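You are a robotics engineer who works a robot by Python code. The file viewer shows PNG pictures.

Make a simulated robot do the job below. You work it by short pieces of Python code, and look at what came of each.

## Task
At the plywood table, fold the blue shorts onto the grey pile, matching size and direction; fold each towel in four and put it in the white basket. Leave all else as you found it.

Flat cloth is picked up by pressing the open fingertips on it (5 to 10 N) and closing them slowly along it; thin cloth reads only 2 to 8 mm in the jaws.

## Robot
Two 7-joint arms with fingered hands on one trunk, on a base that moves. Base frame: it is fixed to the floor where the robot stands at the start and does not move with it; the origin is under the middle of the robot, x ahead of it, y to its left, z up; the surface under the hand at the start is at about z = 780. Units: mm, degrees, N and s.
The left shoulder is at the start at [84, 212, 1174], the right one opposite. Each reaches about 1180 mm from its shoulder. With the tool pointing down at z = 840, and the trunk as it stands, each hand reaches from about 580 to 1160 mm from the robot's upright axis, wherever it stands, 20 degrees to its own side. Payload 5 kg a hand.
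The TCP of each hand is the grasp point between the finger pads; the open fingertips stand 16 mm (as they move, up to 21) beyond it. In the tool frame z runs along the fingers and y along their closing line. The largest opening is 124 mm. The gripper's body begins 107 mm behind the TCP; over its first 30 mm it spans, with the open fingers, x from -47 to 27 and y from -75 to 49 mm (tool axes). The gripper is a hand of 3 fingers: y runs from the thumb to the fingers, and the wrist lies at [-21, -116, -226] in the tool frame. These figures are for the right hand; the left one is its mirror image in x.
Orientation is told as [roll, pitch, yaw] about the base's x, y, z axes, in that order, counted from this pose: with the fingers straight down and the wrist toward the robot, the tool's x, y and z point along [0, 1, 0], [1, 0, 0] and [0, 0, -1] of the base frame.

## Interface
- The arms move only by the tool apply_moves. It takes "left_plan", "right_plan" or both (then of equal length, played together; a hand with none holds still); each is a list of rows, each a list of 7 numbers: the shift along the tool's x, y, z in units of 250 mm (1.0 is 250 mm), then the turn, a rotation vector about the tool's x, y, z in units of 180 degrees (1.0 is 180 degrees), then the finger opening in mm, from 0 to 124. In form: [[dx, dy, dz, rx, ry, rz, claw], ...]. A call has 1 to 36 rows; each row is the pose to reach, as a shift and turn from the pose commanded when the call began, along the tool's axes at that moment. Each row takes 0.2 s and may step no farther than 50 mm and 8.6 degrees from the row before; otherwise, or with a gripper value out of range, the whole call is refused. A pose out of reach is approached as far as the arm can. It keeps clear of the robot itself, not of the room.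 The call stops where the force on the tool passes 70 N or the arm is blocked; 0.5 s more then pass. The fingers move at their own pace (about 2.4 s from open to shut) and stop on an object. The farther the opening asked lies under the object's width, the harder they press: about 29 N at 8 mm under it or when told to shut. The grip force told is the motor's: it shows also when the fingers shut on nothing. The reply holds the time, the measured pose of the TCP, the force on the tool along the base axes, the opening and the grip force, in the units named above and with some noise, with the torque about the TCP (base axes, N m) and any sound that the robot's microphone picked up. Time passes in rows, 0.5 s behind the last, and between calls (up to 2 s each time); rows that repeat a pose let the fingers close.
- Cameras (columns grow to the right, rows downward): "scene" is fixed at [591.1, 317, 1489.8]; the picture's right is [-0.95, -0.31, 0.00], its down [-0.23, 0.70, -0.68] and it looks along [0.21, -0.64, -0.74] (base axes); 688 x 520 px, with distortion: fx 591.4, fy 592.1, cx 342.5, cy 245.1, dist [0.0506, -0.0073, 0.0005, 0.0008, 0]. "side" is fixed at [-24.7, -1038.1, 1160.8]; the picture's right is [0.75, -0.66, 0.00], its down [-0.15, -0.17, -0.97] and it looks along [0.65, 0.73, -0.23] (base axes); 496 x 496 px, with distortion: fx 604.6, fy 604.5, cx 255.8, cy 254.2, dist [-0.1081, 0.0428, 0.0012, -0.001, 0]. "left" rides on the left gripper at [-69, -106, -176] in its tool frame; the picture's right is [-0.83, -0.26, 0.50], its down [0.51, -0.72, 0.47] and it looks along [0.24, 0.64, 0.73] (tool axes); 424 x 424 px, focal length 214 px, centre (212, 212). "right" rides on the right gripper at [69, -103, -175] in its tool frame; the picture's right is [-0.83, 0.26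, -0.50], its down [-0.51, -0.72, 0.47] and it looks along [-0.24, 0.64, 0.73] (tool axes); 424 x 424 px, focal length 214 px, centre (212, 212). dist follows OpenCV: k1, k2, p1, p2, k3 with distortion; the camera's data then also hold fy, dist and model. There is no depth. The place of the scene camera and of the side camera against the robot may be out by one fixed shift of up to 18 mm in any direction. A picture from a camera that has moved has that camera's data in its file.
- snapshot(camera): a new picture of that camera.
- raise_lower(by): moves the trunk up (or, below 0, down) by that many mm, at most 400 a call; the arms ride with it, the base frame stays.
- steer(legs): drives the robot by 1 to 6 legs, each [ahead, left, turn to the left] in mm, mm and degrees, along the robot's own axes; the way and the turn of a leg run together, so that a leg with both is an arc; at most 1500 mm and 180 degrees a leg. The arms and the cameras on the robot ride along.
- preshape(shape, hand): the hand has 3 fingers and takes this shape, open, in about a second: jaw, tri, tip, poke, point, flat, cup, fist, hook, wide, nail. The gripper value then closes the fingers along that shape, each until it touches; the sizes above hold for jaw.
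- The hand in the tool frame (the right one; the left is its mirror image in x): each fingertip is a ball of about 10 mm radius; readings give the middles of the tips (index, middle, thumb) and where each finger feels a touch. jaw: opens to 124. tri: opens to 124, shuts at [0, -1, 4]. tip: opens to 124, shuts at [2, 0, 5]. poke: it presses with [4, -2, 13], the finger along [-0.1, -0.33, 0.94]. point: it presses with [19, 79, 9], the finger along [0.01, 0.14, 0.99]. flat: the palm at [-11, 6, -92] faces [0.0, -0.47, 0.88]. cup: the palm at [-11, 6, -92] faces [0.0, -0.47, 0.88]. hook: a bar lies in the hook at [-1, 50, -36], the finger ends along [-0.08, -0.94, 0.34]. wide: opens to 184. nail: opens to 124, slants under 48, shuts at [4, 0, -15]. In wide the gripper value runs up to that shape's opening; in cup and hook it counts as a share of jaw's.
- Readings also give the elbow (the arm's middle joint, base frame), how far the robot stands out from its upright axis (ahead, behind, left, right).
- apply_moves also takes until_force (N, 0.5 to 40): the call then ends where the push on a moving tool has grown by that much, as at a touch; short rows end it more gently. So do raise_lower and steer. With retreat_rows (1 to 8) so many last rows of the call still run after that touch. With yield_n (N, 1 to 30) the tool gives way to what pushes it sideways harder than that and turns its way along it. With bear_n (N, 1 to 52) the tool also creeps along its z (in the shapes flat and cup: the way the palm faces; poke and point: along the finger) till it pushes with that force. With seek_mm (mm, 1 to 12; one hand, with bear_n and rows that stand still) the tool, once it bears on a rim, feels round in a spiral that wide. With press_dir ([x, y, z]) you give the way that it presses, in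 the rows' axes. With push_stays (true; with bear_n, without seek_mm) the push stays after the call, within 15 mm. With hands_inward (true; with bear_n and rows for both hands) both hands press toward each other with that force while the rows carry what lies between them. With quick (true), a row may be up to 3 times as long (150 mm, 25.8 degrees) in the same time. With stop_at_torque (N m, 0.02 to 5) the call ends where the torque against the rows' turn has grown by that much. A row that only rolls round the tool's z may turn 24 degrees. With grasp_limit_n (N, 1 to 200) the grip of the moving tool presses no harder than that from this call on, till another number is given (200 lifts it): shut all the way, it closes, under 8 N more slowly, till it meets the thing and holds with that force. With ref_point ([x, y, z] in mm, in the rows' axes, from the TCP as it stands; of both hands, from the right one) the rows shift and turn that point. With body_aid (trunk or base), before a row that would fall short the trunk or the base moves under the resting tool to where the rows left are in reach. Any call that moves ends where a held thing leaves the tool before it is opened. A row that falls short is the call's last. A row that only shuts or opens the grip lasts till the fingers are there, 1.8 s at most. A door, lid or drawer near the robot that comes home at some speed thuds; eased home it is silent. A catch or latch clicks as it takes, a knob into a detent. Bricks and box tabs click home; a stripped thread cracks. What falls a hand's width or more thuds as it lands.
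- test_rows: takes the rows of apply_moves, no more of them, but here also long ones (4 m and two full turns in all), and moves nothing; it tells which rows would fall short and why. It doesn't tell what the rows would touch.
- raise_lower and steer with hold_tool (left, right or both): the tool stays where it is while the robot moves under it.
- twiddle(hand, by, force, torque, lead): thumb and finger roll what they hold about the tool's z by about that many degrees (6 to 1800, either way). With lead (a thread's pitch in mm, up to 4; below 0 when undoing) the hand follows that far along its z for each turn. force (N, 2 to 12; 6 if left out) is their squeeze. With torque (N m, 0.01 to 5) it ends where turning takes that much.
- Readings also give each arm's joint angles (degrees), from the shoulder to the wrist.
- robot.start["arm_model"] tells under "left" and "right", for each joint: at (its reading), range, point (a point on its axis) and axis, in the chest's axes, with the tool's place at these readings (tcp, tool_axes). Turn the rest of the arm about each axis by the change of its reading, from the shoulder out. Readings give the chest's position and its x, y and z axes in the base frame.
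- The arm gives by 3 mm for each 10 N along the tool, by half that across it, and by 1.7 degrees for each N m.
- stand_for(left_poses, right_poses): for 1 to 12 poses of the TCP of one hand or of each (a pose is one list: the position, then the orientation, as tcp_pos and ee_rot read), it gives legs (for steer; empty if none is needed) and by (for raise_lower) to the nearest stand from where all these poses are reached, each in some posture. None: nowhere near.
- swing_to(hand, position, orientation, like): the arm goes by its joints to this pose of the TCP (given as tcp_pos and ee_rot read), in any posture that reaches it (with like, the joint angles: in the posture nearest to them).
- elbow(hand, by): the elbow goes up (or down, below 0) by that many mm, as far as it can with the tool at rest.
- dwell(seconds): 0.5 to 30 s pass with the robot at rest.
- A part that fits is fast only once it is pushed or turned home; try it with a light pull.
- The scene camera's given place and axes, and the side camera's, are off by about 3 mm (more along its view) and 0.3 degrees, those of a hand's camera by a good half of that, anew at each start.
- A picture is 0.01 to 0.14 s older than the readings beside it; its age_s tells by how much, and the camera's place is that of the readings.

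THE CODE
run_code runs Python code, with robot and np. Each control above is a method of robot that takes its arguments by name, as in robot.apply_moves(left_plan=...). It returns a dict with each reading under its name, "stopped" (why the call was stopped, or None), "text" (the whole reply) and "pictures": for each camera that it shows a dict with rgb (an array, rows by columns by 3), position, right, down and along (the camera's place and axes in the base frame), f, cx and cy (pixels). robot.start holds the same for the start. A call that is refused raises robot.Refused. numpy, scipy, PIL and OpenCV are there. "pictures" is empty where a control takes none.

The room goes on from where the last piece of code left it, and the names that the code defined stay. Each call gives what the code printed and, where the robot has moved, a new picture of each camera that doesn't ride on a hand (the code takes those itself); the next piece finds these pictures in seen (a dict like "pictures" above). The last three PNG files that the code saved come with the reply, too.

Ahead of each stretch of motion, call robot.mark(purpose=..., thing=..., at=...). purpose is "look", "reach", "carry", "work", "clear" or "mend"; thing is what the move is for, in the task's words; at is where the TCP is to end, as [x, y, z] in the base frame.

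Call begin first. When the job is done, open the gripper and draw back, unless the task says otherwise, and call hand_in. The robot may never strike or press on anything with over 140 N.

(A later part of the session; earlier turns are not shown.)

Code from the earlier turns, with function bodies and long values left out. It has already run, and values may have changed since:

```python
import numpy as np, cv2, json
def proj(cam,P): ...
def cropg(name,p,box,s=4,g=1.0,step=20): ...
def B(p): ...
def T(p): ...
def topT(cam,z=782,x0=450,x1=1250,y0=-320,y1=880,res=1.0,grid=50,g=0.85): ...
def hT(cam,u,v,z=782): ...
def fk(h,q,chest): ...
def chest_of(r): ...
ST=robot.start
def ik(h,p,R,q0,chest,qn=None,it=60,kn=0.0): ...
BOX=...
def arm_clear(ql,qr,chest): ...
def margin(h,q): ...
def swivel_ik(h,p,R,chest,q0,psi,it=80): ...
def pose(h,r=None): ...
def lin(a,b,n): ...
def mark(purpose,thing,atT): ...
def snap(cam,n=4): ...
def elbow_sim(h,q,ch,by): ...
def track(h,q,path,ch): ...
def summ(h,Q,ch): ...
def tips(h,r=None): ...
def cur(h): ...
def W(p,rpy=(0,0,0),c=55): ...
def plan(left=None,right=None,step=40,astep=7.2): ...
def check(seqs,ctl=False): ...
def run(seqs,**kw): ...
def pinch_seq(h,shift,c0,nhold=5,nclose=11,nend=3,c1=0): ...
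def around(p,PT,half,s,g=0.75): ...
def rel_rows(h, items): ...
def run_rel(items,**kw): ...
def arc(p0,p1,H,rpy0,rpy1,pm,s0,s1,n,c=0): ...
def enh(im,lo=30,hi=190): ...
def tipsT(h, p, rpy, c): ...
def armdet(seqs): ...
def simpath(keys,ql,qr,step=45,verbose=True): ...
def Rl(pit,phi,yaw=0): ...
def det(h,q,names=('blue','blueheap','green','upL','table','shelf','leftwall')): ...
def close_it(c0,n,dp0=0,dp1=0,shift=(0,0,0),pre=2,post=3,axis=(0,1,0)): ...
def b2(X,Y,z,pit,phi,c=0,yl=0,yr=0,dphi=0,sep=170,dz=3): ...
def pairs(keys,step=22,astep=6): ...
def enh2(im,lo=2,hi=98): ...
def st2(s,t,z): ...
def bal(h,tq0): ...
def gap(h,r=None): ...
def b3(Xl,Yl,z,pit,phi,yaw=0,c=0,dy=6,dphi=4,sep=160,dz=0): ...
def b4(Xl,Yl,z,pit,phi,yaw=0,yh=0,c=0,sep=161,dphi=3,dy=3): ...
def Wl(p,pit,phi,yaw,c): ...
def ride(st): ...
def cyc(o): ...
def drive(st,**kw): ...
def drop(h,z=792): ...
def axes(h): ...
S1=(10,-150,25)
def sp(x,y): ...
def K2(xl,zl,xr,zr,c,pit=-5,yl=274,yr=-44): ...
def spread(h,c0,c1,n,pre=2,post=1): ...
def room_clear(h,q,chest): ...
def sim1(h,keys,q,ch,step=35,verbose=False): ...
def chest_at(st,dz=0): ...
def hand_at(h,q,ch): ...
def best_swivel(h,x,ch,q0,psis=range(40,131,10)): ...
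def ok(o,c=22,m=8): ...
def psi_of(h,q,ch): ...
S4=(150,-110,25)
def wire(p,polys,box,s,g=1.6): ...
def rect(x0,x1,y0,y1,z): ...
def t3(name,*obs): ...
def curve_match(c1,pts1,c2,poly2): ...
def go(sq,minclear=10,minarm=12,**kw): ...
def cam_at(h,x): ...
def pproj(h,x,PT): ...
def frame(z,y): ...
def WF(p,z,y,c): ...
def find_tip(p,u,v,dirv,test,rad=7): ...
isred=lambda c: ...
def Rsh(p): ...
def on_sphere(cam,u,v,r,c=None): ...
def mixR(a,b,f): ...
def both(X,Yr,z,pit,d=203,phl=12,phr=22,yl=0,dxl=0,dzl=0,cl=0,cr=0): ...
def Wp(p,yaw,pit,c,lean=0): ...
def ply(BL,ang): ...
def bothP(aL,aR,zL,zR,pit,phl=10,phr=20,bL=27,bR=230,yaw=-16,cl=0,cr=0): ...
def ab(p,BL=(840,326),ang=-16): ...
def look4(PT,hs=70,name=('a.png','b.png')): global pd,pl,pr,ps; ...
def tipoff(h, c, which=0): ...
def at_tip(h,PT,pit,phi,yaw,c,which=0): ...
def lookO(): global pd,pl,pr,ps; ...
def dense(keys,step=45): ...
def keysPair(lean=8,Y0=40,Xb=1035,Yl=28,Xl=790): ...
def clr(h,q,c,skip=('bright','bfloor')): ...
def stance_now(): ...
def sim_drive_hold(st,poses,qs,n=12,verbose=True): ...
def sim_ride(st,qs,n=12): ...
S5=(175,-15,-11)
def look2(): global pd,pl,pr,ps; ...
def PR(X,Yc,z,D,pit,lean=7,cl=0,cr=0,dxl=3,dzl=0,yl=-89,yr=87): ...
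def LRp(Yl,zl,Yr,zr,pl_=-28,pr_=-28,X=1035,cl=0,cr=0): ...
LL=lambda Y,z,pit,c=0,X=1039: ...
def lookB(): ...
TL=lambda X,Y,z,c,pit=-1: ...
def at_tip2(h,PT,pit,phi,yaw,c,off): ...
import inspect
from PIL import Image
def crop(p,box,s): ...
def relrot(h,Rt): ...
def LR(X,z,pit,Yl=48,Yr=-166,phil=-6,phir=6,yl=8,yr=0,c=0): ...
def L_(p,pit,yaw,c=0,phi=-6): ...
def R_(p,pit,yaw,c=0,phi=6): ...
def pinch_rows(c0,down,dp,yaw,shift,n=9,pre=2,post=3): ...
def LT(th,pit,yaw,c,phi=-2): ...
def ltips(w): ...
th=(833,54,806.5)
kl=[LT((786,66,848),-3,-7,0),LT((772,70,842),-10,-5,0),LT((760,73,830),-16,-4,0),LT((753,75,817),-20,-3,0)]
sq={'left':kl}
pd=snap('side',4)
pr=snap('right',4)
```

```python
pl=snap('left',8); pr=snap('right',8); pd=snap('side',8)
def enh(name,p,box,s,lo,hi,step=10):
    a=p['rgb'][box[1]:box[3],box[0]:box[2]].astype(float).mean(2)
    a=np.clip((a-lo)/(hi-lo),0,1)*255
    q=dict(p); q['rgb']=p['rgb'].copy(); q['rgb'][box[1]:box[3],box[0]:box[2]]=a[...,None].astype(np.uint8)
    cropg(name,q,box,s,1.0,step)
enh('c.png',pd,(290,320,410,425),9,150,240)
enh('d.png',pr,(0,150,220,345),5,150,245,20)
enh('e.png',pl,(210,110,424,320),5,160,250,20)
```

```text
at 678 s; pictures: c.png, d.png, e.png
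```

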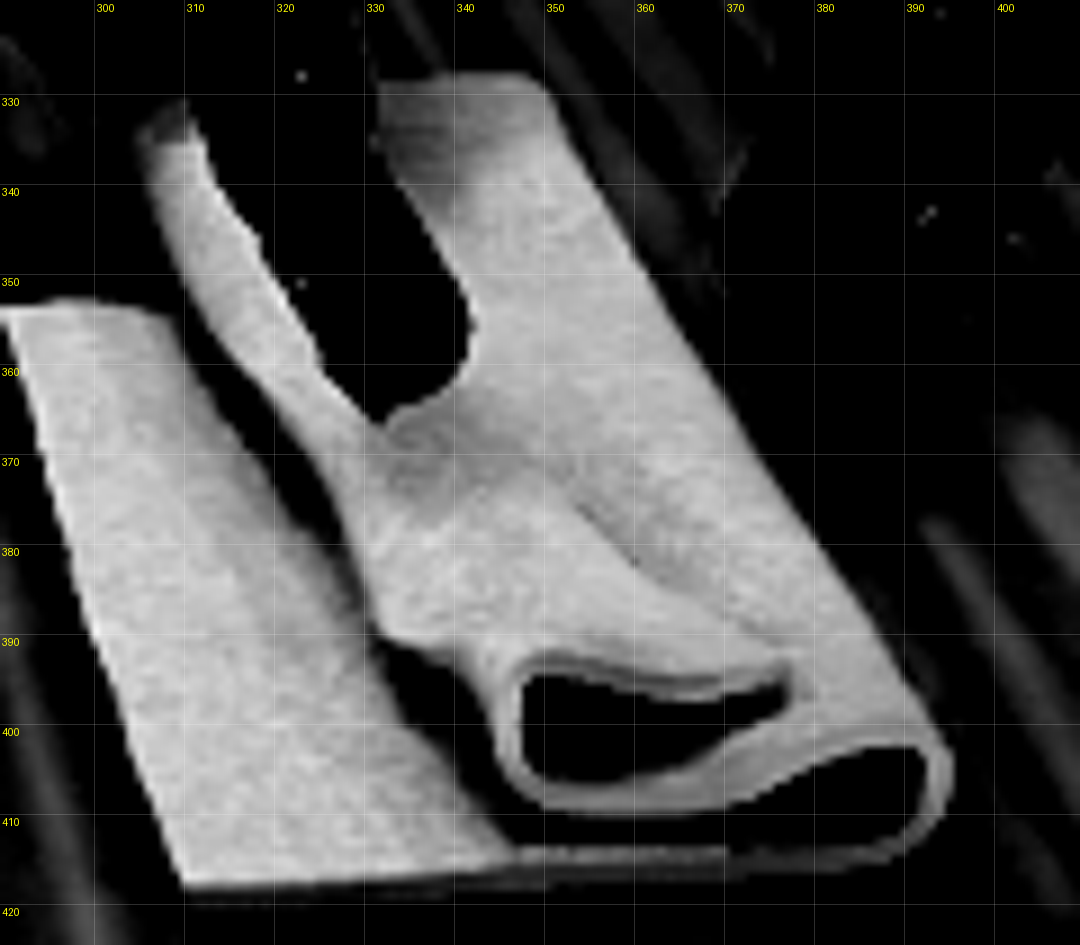

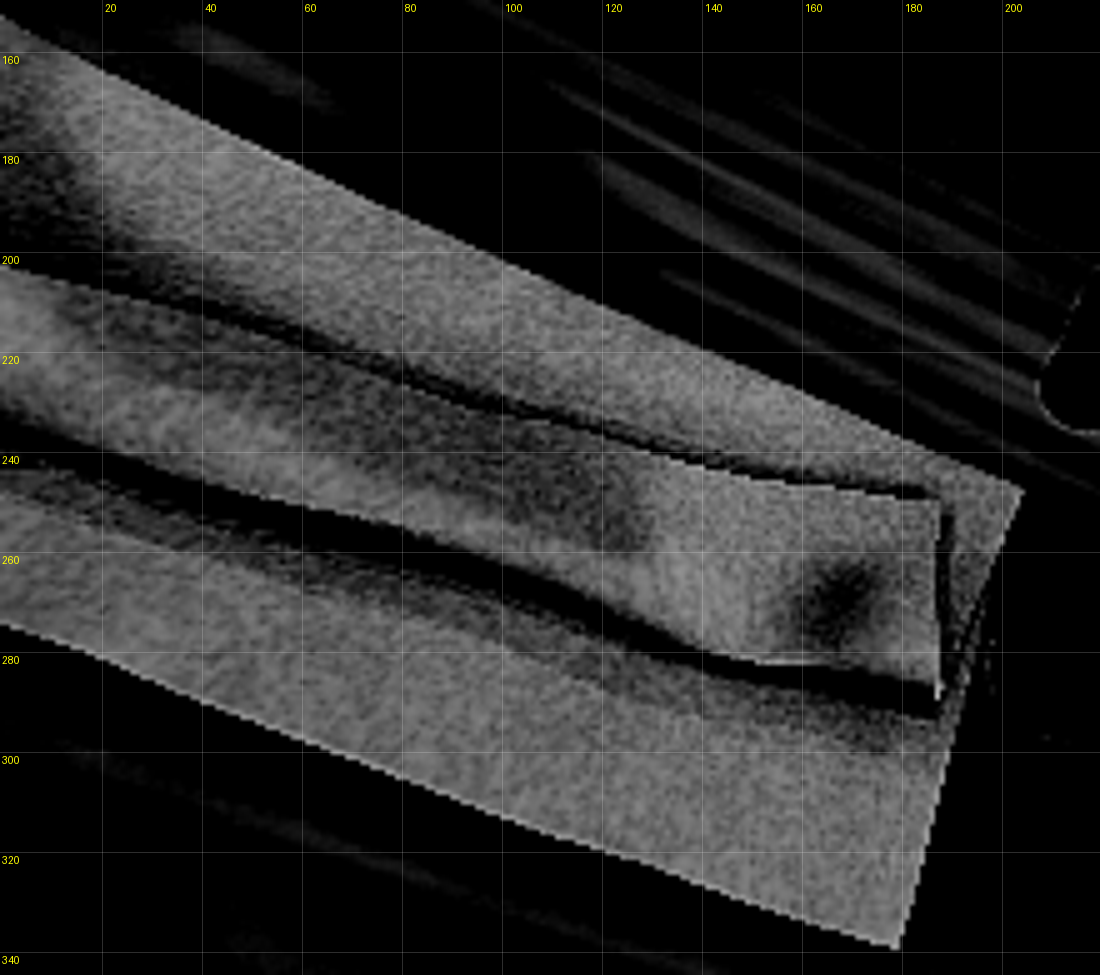

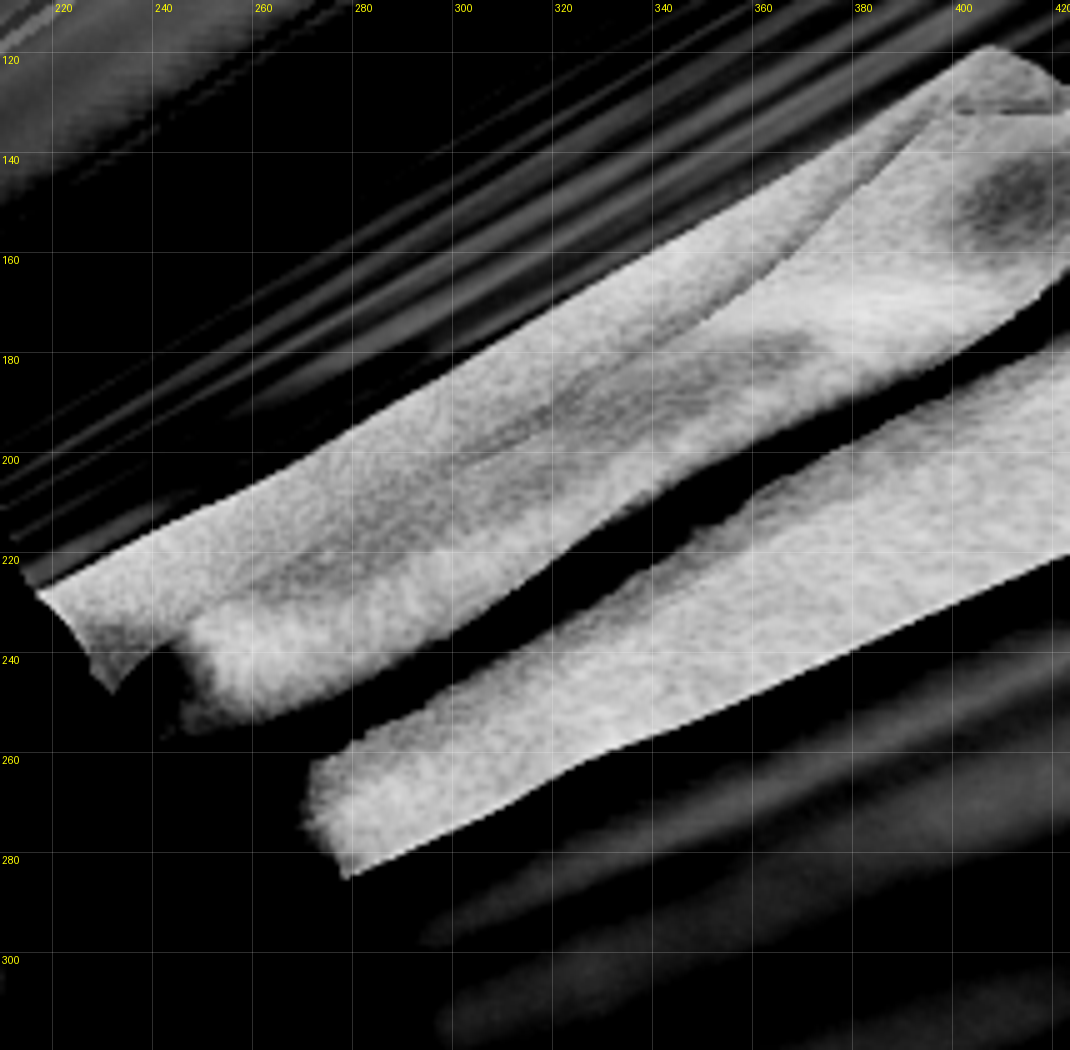

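```python
t3('flapcorner',(pd,377,393),(pr,187.5,250),(pl,397,132))
t3('flapcorner2',(pd,377,393),(pr,187.5,250))
t3('foldcorner',(pd,394,402),(pr,204,248))
t3('hingecorner',(pd,348,393),(pr,187,288))
t3('botcorner',(pd,310,417),(pr,179,339))
hemR=[(187.5,250),(160,247),(140,243),(120,237),(100,233),(80,227),(50,215),(0,203)]
hemS=np.array([(377,393),(368,387),(360,382),(353,375),(348,370)])
for u,v in hemR:
    best=None
    for z in np.arange(790,835,0.5):
        P=hT(pr,u,v,z); q=np.array(proj(pd,B(P)))
        d=min(np.linalg.norm(q-(a+(b-a)*s)) for a,b in zip(hemS[:-1],hemS[1:]) for s in np.linspace(0,1,20))
        if best is None or d<best[0]: best=(d,P)
    print(round(best[0],1),best[1].round(), hT(pr,u,v,805).round())
print('bottom hem',[hT(pl,u,v,787).round() for u,v in [(222,314),(278,285),(423,220)]],'fold',[hT(pl,u,v,800).round() for u,v in [(214,224),(300,184),(407,118)]])
print('left hem',[hT(pl,u,v,808).round() for u,v in [(246,234),(300,203),(350,174)]])
ps=snap('scene',6); cropg('c.png',ps,(365,170,465,260),10,0.7,10)
```

```text
flapcorner [ 819. -157.  801.] [[np.float64(-0.3), np.float64(1.8)], [np.float64(-1.6), np.float64(0.6)], [np.float64(-1.1), np.float64(-3.3)]]
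flapcorner2 [ 819. -159.  804.] [[np.float64(-0.0), np.float64(0.1)], [np.float64(0.0), np.float64(-0.1)]]
foldcorner [ 835. -181.  801.] [[np.float64(-0.2), np.float64(0.2)], [np.float64(0.1), np.float64(-0.3)]]
hingecorner [ 772. -169.  810.] [[np.float64(-2.9), np.float64(1.5)], [np.float64(1.5), np.float64(-3.8)]]
botcorner [ 723. -180.  786.] [[np.float64(-0.1), np.float64(0.1)], [np.float64(0.1), np.float64(-0.2)]]
0.1 [ 819. -158.  804.] [ 818. -158.  805.]
0.2 [ 809. -124.  802.] [ 807. -124.  805.]
0.1 [ 802. -101.  805.] [ 802. -101.  805.]
0.1 [802. -77. 801.] [799. -77. 805.]
2.5 [804. -53. 790.] [795. -57. 805.]
9.0 [802. -31. 790.] [793. -36. 805.]
18.4 [802.   3. 790.] [793.  -4. 805.]
33.8 [794.  48. 790.] [785.  38. 805.]
bottom hem [array([723.,  96., 787.]), array([723.,  36., 787.]), array([716., -85., 787.])] fold [array([846.,  77., 800.]), array([823., -43., 800.]), array([ 827., -177.,  800.])]
left hem [array([782.,  41., 808.]), array([782., -24., 808.]), array([782., -79., 808.])]
at 678 s; pictures: c.png
```

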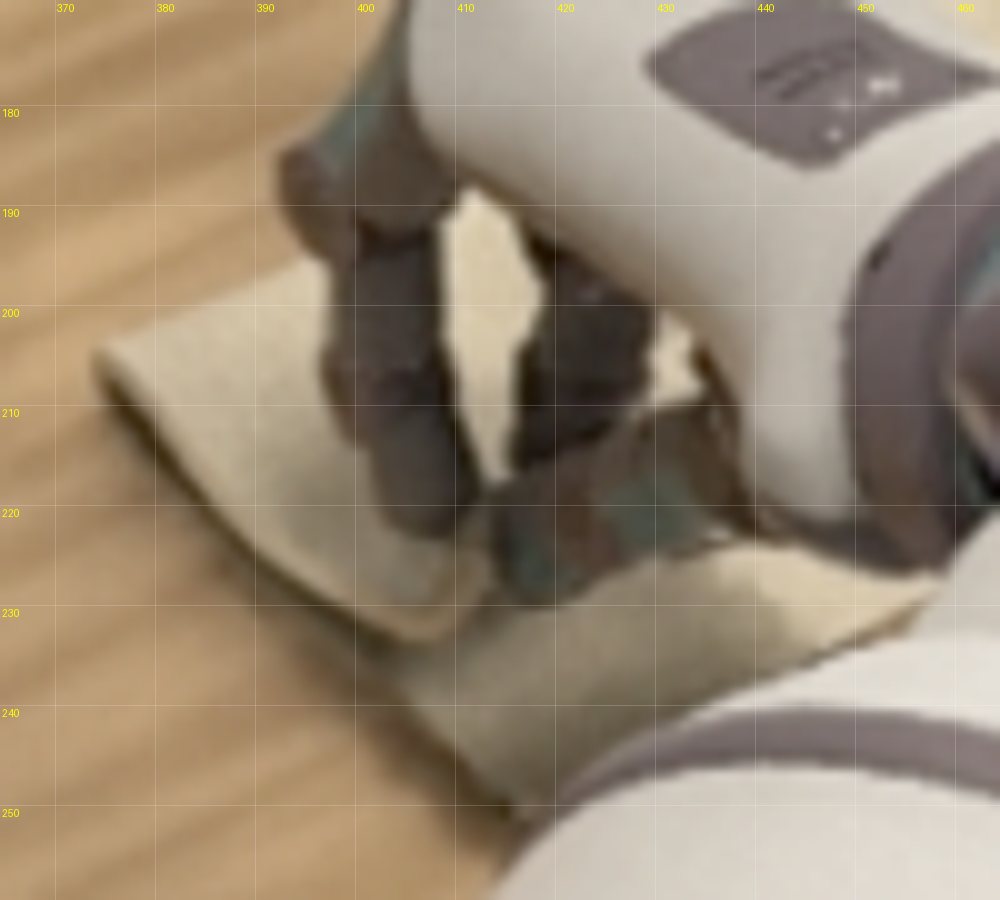

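```python
p0=T(pose('left')[0])
kl=[Wl((762,75,822),-19,-2,-3,10),Wl((759,75,822),-17,-2,-3,22),Wl((754,75,822),-14,-2,-3,30),Wl((743,75,822),-11,-2,-3,32),Wl((730,75,822),-8,-2,-3,32),Wl((717,75,824),-6,-2,-3,32),Wl((708,74,836),-5,-2,-3,32),Wl((708,72,856),-5,-2,-3,32)]
sq={'left':kl}
check(sq)
mark('clear','beige towel, let the hem go',(708,72,856))
go(sq)
look2()
pd=snap('side',4); ps=snap('scene',4)
cropg('c.png',pd,(270,300,420,430),7,0.8,20)
cropg('d.png',ps,(365,140,545,270),7,0.8,10)
```

```text
left 8 err 0 margin 15 ('upL', 42) at 7 end q [ 75.  56. -51. 129.  32. -85.  67.] el [409. 509. 981.]
arms 90
left 8 err 0 margin 15 ('upL', 42) at 7 end q [ 75.  56. -51. 129.  32. -85.  67.] el [409. 509. 981.]
arms 90
t 679.9 stopped None base [-7.0, -20.6, -45.9] chest [39.4, -65.4, 1186.2]
  left T [706.8  72.6 855.4] rpy [-1.8 -5.2 -3.2] F [0.8 0.7 1.6] w 31.1 g 0.1 el [407. 510. 982.] q [ 75.  56. -51. 129.  31. -85.  67.] ('upL', 42)
  extra {"left joints allow a turn about the tool's z of": [240.0, -90.0]}
at 680 s; pictures: scene, side, b.png, c.png, d.png
```

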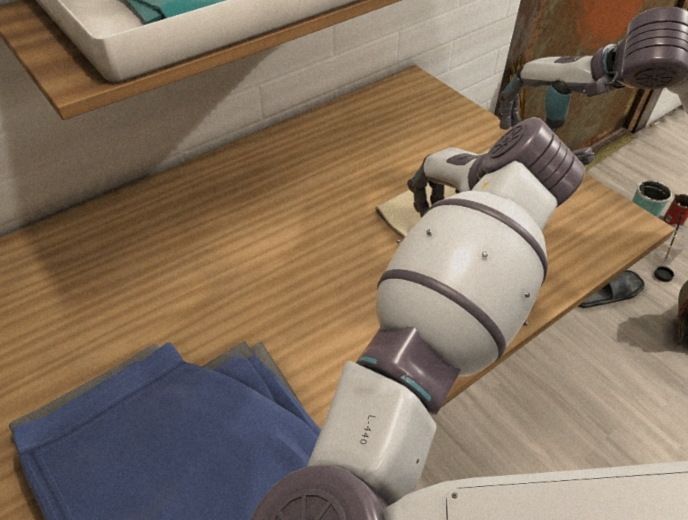

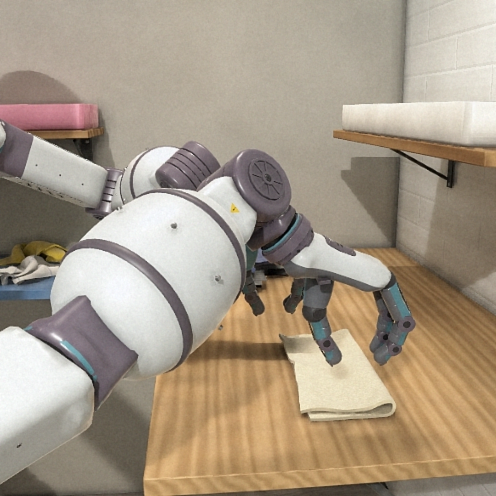

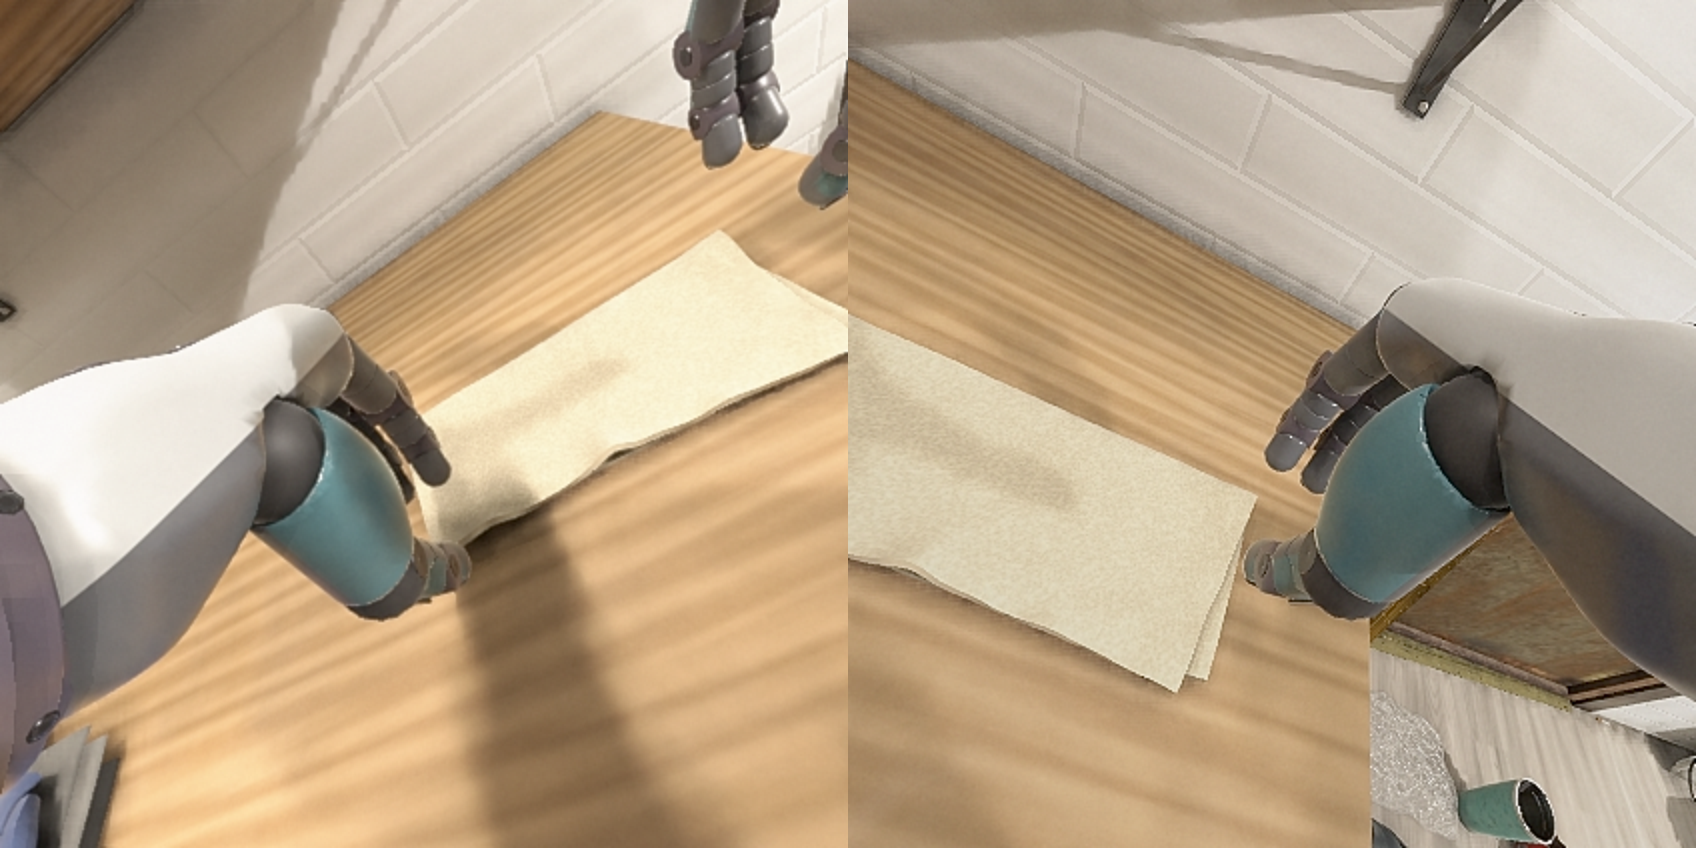

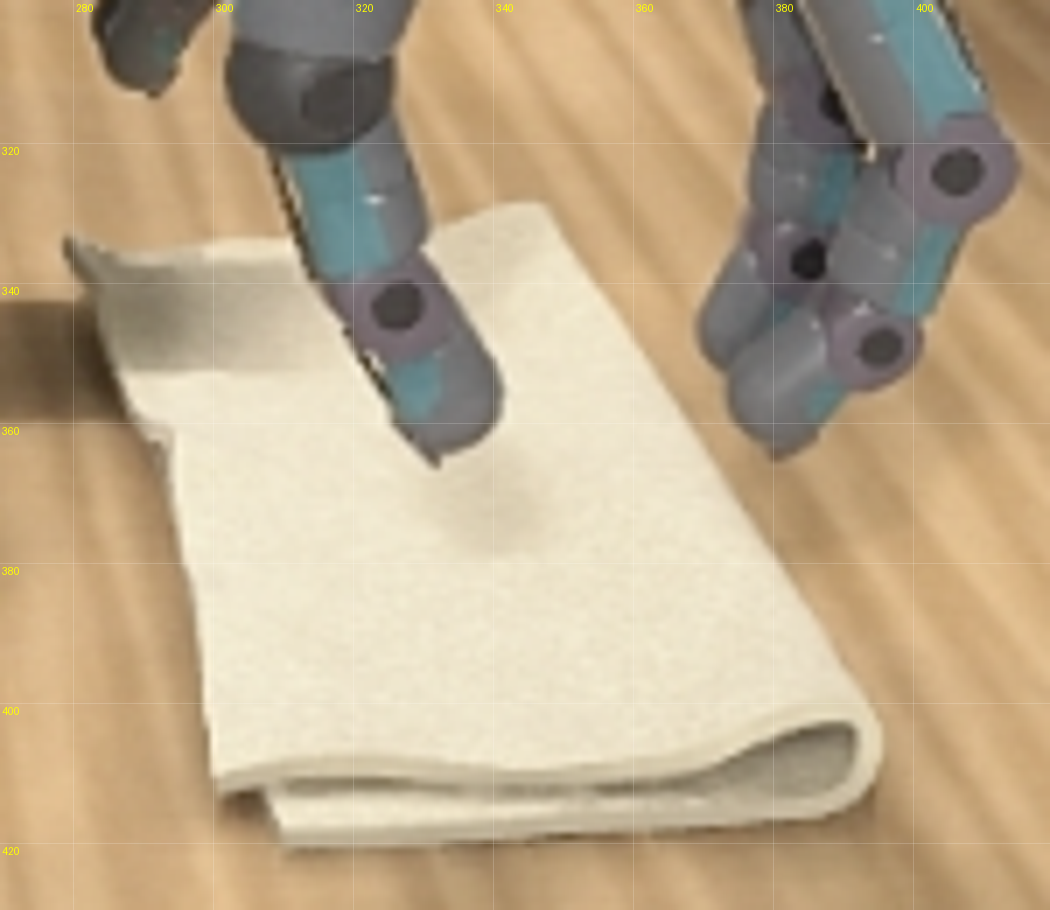

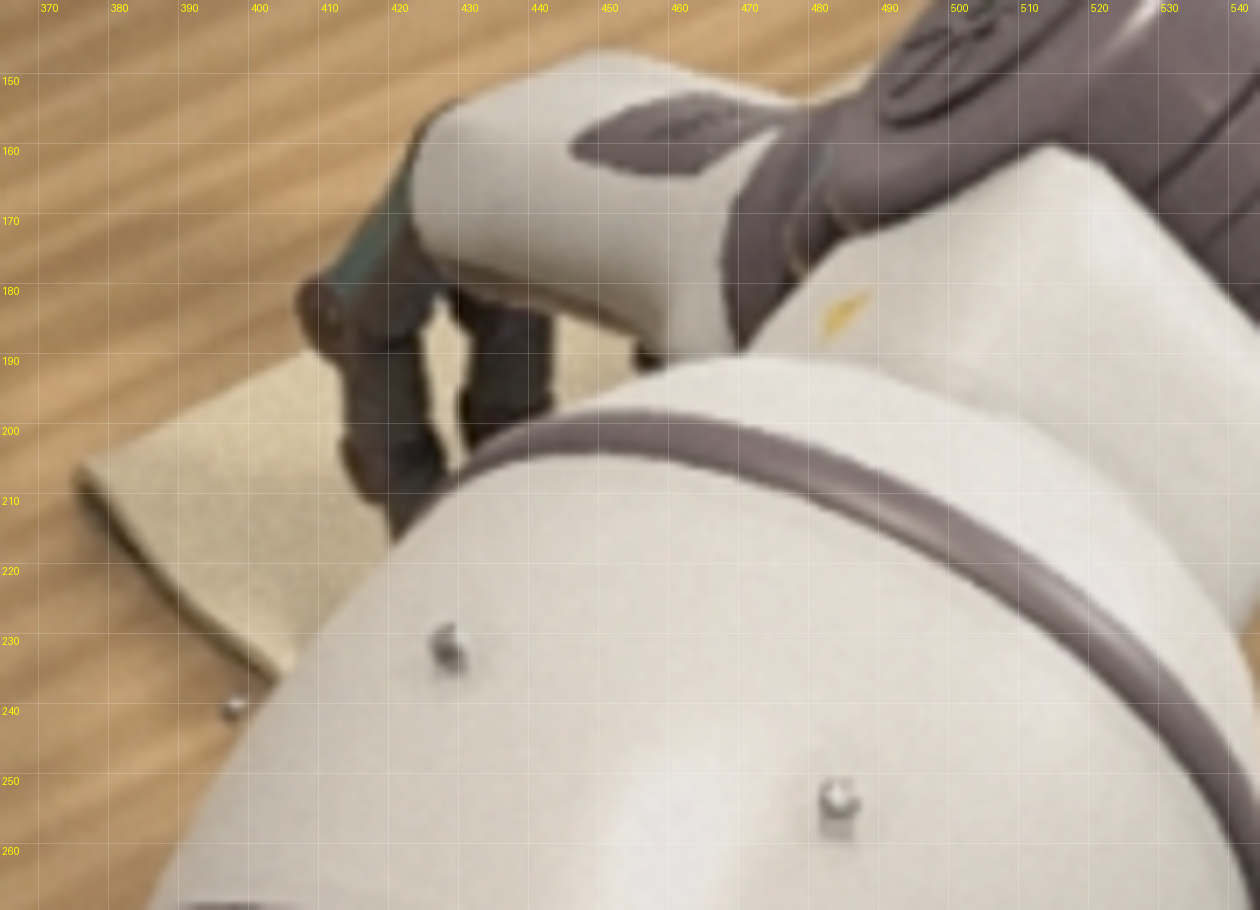

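```python
pl=snap('left',6); pr=snap('right',6)
a=topT(pl,791,680,880,-220,140,1/2.6,20); b=topT(pr,791,680,880,-220,140,1/2.6,20)
im=Image.new('RGB',(a.width+b.width,a.height)); im.paste(a,(0,0)); im.paste(b,(a.width,0)); im.save('d.png')
print('left cam: foldL',hT(pl,210,206,800).round(),'foldR',hT(pl,360,115,800).round(),'nearL',hT(pl,217,272,795).round())
print('scene foldL',hT(ps,375.5,206,798).round(),hT(ps,404,237,790).round())
print('side',hT(pd,279,334,800).round(),hT(pd,300,411,792).round(),hT(pd,310,418,787).round(),hT(pd,346,329,800).round())
print('right cam',hT(pr,204,248,800).round(),hT(pr,164.5,346,792).round(),hT(pr,180,339,787).round())
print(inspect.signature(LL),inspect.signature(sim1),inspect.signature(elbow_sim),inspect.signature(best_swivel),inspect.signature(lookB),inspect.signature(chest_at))
print(LL(0,900,-5,0), ST['trunk travel left (down, up)'])
```

```text
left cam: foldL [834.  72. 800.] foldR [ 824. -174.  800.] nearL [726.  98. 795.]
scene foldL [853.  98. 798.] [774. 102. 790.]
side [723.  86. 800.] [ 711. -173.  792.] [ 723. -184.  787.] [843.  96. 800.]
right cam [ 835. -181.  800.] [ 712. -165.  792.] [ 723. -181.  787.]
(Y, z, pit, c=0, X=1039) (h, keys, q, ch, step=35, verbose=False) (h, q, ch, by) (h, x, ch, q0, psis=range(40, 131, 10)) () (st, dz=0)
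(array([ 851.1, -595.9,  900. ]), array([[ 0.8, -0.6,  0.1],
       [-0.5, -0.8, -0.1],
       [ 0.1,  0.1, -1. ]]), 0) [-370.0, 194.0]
at 680 s; pictures: d.png
```

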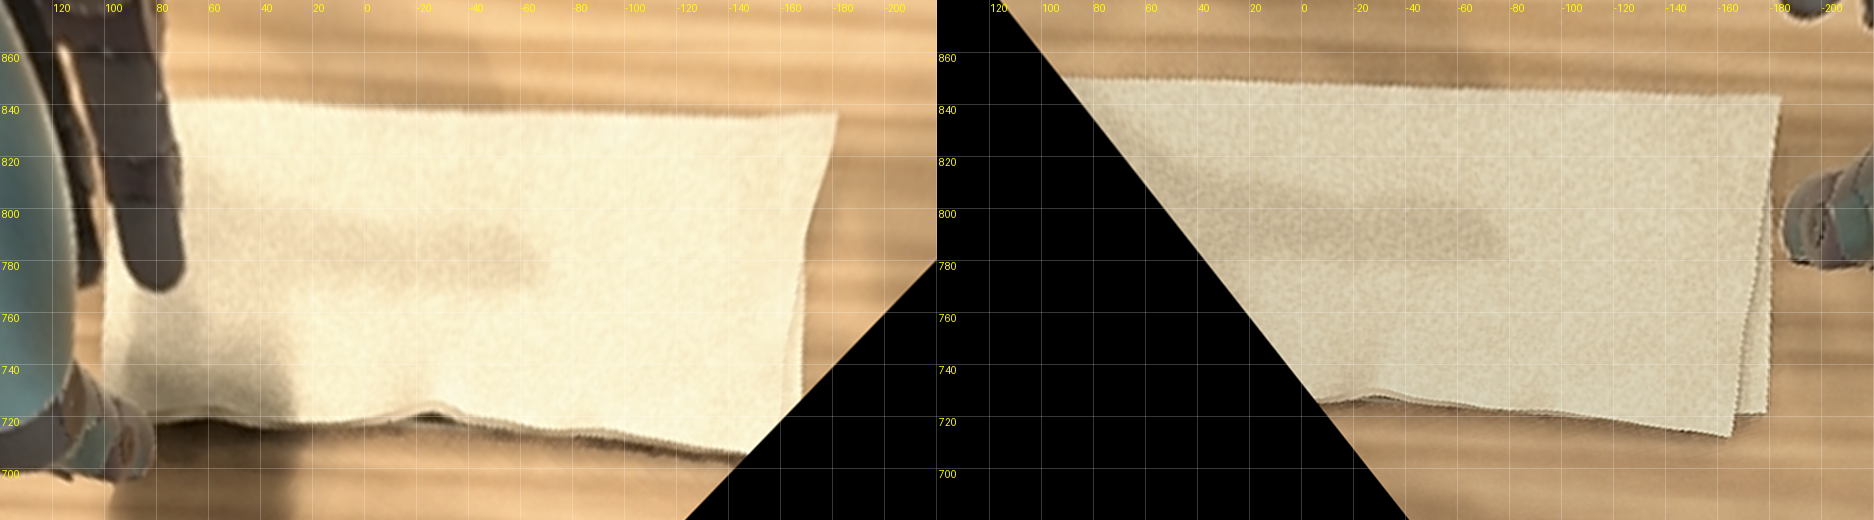

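```python
ps=snap('scene',6)
r=topT(ps,1157,880,1200,100,480,1/2.5,20); r.save('d.png')
BOX['scenecam']=([235,535,1425],[375,800,1560])
import time
t0=time.time()
q0=np.array(ST['left_joint angles']); chn=chest_of(ST)
P=lambda X,Y,z,pit,c=0,phi=7,yaw=-91: Wl((X,Y,z),pit,phi,yaw,c)
k0=[(pose('left')[0],pose('left')[1],31),Wl((740,30,875),-8,2,-45,55),P(773,-34,850,-4,72),P(773,-34,803,-1.5,72),P(773,-34,950,-15)]
res=sim1('left',k0,q0,chn,35,True)
print(type(res),len(res),time.time()-t0)
```

```text
left 0 margin 15 ('upL', 15) at 5 end q [ 91.  49. -52. 100. 101. -61. -43.] el [ 484.  456. 1027.] [0, 5, 10, 12, 16]
      [707.  73. 855.] el [408. 510. 981.] ('upL', 42) [ 75.  56. -51. 129.  31. -85.  67.]
      [740.  30. 875.] el [ 420.  518. 1015.] ('upL', 15) [ 82.  58. -54. 119.  56. -58.  21.]
      [773. -34. 850.] el [ 491.  438. 1010.] ('shelf', 73) [ 90.  47. -60.  98.  90. -62. -41.]
      [773. -34. 803.] el [489. 430. 996.] ('table', 84) [ 89.  46. -62.  97.  87. -61. -42.]
      [773. -34. 950.] el [ 484.  456. 1027.] ('upL', 64) [ 91.  49. -52. 100. 101. -61. -43.]
<class 'list'> 17 0.05124402046203613
at 680 s; pictures: d.png
```

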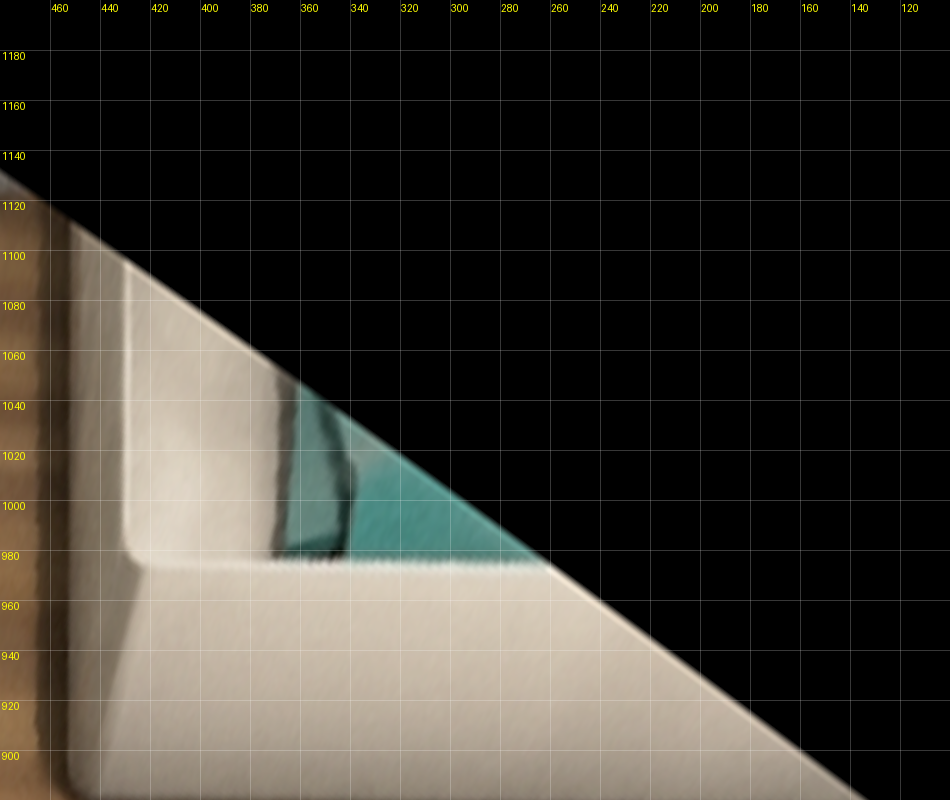

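```python
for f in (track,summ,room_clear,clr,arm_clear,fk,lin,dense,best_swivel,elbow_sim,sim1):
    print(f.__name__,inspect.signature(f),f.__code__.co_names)
print(room_clear('left',q0,chn))
try: print(clr('left',q0,chn))
except Exception as e: print(e)
print(S1,S4,S5)
```

```text
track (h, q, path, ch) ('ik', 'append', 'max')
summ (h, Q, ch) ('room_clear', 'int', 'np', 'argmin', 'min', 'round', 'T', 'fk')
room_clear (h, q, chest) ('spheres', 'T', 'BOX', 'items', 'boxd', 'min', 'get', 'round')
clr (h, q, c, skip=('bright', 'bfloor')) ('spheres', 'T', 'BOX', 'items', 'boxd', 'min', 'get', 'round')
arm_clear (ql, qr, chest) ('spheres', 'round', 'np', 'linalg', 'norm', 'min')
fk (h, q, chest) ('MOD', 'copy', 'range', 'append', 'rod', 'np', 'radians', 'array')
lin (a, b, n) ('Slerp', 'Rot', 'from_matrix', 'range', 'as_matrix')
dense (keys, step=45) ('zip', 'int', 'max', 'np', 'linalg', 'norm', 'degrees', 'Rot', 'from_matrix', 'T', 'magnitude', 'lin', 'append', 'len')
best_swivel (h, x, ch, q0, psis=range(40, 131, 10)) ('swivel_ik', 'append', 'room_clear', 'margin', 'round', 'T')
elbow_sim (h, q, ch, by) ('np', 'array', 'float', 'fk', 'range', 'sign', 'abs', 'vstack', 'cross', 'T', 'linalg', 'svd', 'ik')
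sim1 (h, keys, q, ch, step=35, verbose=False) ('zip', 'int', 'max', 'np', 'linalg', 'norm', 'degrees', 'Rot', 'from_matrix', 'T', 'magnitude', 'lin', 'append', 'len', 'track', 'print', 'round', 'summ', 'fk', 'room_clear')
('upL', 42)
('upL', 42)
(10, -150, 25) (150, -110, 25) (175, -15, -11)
at 680 s; pictures: none, as the robot has not moved
```

```python
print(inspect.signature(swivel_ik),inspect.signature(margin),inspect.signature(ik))
x=LL(390,1190,-5)
for st in [(175,-11,-11),(175,-11,0),(175,-11,12),(150,-110,25),(175,60,0),(175,60,-11),(175,-60,10)]:
    for dz in (0,120):
        c=chest_at(st,dz)
        try:
            out=best_swivel('left',x,c,res[-1])
            print(st,dz,out if not isinstance(out,list) else [(o[:4] if isinstance(o,tuple) else o) for o in out][:1])
        except Exception as e: print(st,dz,'ERR',e)
        break
    break
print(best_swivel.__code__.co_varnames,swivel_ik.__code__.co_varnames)
```

```text
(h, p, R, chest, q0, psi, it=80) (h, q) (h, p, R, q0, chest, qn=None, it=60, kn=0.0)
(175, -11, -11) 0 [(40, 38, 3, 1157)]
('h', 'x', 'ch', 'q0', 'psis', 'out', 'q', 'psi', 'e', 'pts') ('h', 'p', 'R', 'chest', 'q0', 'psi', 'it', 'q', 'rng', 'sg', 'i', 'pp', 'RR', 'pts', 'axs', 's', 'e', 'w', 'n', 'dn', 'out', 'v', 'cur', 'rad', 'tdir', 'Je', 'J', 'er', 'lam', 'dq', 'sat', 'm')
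at 680 s; pictures: none, as the robot has not moved
```

```python
def scan(h,xs,c,q0,psis=range(30,131,10)):
    out=[]
    for psi in psis:
        q=q0; worst=(999,None); mg=999; ok=True; els=[]
        for x in xs:
            r=swivel_ik(h,x[0],x[1],c,q,psi); q=r[0]; e=r[1]
            if e>3: ok=False;break
            n,d=clr(h,q,c); 
            if d<worst[0]: worst=(d,n)
            mg=min(mg,margin(h,q)); els.append(q)
        if ok: out.append((psi,worst,round(float(mg))))
    return out
xs=[LL(250,1290,-25),LL(320,1215,-18),LL(390,1192,-5),LL(410,1240,-5)]
for st in [(175,-11,-11),(175,-11,0),(175,-11,12),(150,-110,25),(175,60,0),(175,60,-11),(175,-60,10),(175,30,20)]:
    for dz in (0,120):
        print(st,dz,scan('left',xs,chest_at(st,dz),res[-1]))
```

```text
(175, -11, -11) 0 [(30, (14, 'bfront'), 1), (40, (29, 'bfront'), 1), (50, (40, 'bleft'), 5), (60, (40, 'bleft'), 9), (70, (40, 'bleft'), 13), (80, (40, 'bleft'), 16), (90, (40, 'bleft'), 6), (100, (40, 'bleft'), 1), (110, (40, 'bleft'), 1)]
(175, -11, -11) 120 [(30, (32, 'bfront'), 1), (40, (40, 'bleft'), 5), (50, (40, 'bleft'), 10), (60, (40, 'bleft'), 15), (70, (40, 'bleft'), 20), (80, (40, 'bleft'), 19), (90, (40, 'bleft'), 10), (100, (40, 'bleft'), 1), (110, (40, 'bleft'), 1)]
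(175, -11, 0) 0 [(30, (26, 'bfront'), 1), (40, (38, 'bfront'), 2), (50, (40, 'bleft'), 5), (60, (40, 'bleft'), 8), (70, (40, 'bleft'), 12), (80, (40, 'bleft'), 14), (90, (40, 'bleft'), 7), (100, (40, 'bleft'), 1), (110, (40, 'bleft'), 1), (120, (40, 'bleft'), 1)]
(175, -11, 0) 120 [(30, (40, 'bleft'), 2), (40, (40, 'bleft'), 6), (50, (40, 'bleft'), 11), (60, (40, 'bleft'), 15), (70, (40, 'bleft'), 19), (80, (40, 'bleft'), 20), (90, (40, 'bleft'), 10), (100, (40, 'bleft'), 1), (110, (40, 'bleft'), 1), (120, (40, 'bleft'), 1)]
(175, -11, 12) 0 []
(175, -11, 12) 120 [(30, (40, 'bleft'), 5), (40, (40, 'bleft'), 8), (50, (40, 'bleft'), 11), (60, (40, 'bleft'), 14), (70, (40, 'bleft'), 17), (80, (40, 'bleft'), 19), (90, (40, 'bleft'), 10), (100, (40, 'bleft'), 1), (110, (40, 'bleft'), 1), (120, (40, 'bleft'), 1)]
(150, -110, 25) 0 []
(150, -110, 25) 120 []
(175, 60, 0) 0 [(30, (24, 'bfront'), 1), (40, (39, 'bfront'), 5), (50, (40, 'bleft'), 9), (60, (40, 'bleft'), 13), (70, (40, 'bleft'), 17), (80, (40, 'bleft'), 19), (90, (40, 'bleft'), 9), (100, (40, 'bleft'), 1), (110, (40, 'bleft'), 1), (120, (40, 'bleft'), 1)]
(175, 60, 0) 120 [(30, (40, 'bleft'), 4), (40, (40, 'bleft'), 9), (50, (40, 'bleft'), 14), (60, (40, 'bleft'), 19), (70, (40, 'bleft'), 24), (80, (40, 'bleft'), 22), (90, (40, 'bleft'), 12), (100, (40, 'bleft'), 2), (110, (40, 'bleft'), 1), (120, (40, 'bleft'), 1)]
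(175, 60, -11) 0 [(30, (15, 'bfront'), 1), (40, (32, 'bfront'), 4), (50, (40, 'bleft'), 9), (60, (40, 'bleft'), 13), (70, (40, 'bleft'), 18), (80, (40, 'bleft'), 18), (90, (40, 'bleft'), 9), (100, (40, 'bleft'), 1), (110, (40, 'bleft'), 1)]
(175, 60, -11) 120 [(30, (31, 'bfront'), 2), (40, (40, 'bleft'), 8), (50, (40, 'bleft'), 13), (60, (40, 'bleft'), 19), (70, (40, 'bleft'), 24), (80, (40, 'bleft'), 22), (90, (40, 'bleft'), 12), (100, (40, 'bleft'), 2), (110, (40, 'bleft'), 1), (120, (40, 'bleft'), 1)]
(175, -60, 10) 0 []
(175, -60, 10) 120 [(30, (40, 'bleft'), 3), (40, (40, 'bleft'), 6), (50, (40, 'bleft'), 8), (60, (40, 'bleft'), 11), (70, (40, 'bleft'), 13), (80, (40, 'bleft'), 15), (90, (40, 'bleft'), 9), (100, (40, 'bleft'), 1), (110, (40, 'bleft'), 1), (120, (40, 'bleft'), 1)]
(175, 30, 20) 0 []
(175, 30, 20) 120 [(30, (40, 'bleft'), 8), (40, (40, 'bleft'), 10), (50, (40, 'bleft'), 12), (60, (40, 'bleft'), 15), (70, (40, 'bleft'), 17), (80, (40, 'bleft'), 19), (90, (40, 'bleft'), 11), (100, (40, 'bleft'), 1), (110, (40, 'bleft'), 1)]
at 680 s; pictures: none, as the robot has not moved
```

```python
SNOW=tuple(stance_now()); SN=(175,-11,-11)
def pose_of(h,q,c,claw=0):
    r=fk(h,q,c); return (r[0],r[1],claw)
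def simall(dz,eb=0,verbose=True):
    c0=chest_of(ST)
    k0=[(pose('left')[0],pose('left')[1],31),Wl((760,10,872),-6,3,-45,55),P(773,-34,850,-4,72),P(773,-34,803,-1.5,72),P(778,-40,950,-14)]
    Q=sim1('left',k0,np.array(ST['left_joint angles']),c0,35,verbose); q=Q[-1]
    c1=chest_at(SNOW,dz)
    print('trunk',[room_clear('left',q,chest_at(SNOW,d)) for d in np.linspace(0,dz,4)])
    if eb: 
        q=elbow_sim('left',q,c1,eb); q=q[0] if isinstance(q,tuple) else q
        print('elbow',np.round(q),room_clear('left',q,c1))
    Q=sim1('left',[pose_of('left',q,c1),P(790,-40,1220,-22),P(815,-30,1335,-25,yaw=-89)],q,c1,35,verbose); q=Q[-1]
    print('drive',[room_clear('left',q,chest_at(tuple(np.array(SNOW)*(1-s)+np.array(SN)*s),dz)) for s in np.linspace(0,1,4)])
    c2=chest_at(SN,dz)
    Q=sim1('left',[pose_of('left',q,c2),LL(120,1335,-25,X=1025),LL(250,1290,-25),LL(320,1215,-18),LL(390,1192,-5),LL(410,1240,-5),LL(380,1290,-10,X=950),LL(250,1260,-10,X=820)],q,c2,35,verbose)
    return Q
Q=simall(150)
```

```text
left 0 margin 15 ('upL', 35) at 3 end q [ 92.  48. -53.  99.  99. -62. -42.] el [ 491.  447. 1026.] [0, 5, 10, 12, 16]
      [707.  73. 855.] el [408. 510. 981.] ('upL', 42) [ 75.  56. -51. 129.  31. -85.  67.]
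      [760.  10. 872.] el [ 445.  489. 1006.] ('upL', 41) [ 84.  54. -55. 115.  55. -62.  20.]
      [773. -34. 850.] el [ 490.  437. 1008.] ('shelf', 73) [ 90.  47. -59.  98.  90. -63. -41.]
      [773. -34. 803.] el [489. 430. 994.] ('table', 84) [ 88.  45. -61.  97.  87. -62. -42.]
      [778. -40. 950.] el [ 491.  447. 1026.] ('shelf', 60) [ 92.  48. -53.  99.  99. -62. -42.]
trunk [('shelf', 60), ('upL', 59), ('upL', 58), ('upL', 58)]
  left 0 margin 45 ('upL', 58) at 0 end q [106.  45. -45.  91. 110. -69. -38.] el [ 529.  424. 1254.] [0, 3, 6]
      [ 778.  -40. 1100.] el [ 491.  447. 1176.] ('upL', 58) [ 92.  48. -53.  99.  99. -62. -42.]
      [ 790.  -40. 1220.] el [ 505.  442. 1206.] ('upL', 71) [ 97.  47. -47.  97. 107. -65. -41.]
      [ 815.  -30. 1335.] el [ 529.  424. 1254.] ('upL', 108) [106.  45. -45.  91. 110. -69. -38.]
drive [('upL', 108), ('upL', 136), ('bfront', 146), ('bfront', 118)]
  left 0 margin 15 ('bleft', 40) at 11 end q [ 89.  83. -38. 112. 126. -74. -51.] el [ 464.  632. 1308.] [0, 4, 7, 9, 11, 13, 16, 21]
      [ 984.  -22. 1335.] el [ 699.  433. 1254.] ('bfront', 118) [106.  45. -45.  91. 110. -69. -38.]
      [1025.  120. 1335.] el [ 670.  476. 1261.] ('backwall', 97) [105.  51. -40.  80. 117. -79. -50.]
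      [1039.  250. 1290.] el [ 635.  514. 1253.] ('backwall', 83) [101.  57. -38.  71. 122. -86. -63.]
      [1039.  320. 1215.] el [ 614.  533. 1245.] ('bleft', 59) [ 97.  60. -39.  68. 119. -89. -71.]
      [1039.  390. 1192.] el [ 611.  539. 1264.] ('bleft', 40) [101.  62. -44.  65. 109. -95. -75.]
      [1039.  410. 1240.] el [ 621.  533. 1285.] ('backwall', 82) [ 107.   61.  -44.   61.  108. -100.  -75.]
      [ 950.  380. 1290.] el [ 552.  587. 1287.] ('upL', 87) [100.  71. -38.  80. 120. -95. -64.]
      [ 820.  250. 1260.] el [ 464.  632. 1308.] ('scenecam', 46) [ 89.  83. -38. 112. 126. -74. -51.]
at 680 s; pictures: none, as the robot has not moved
```

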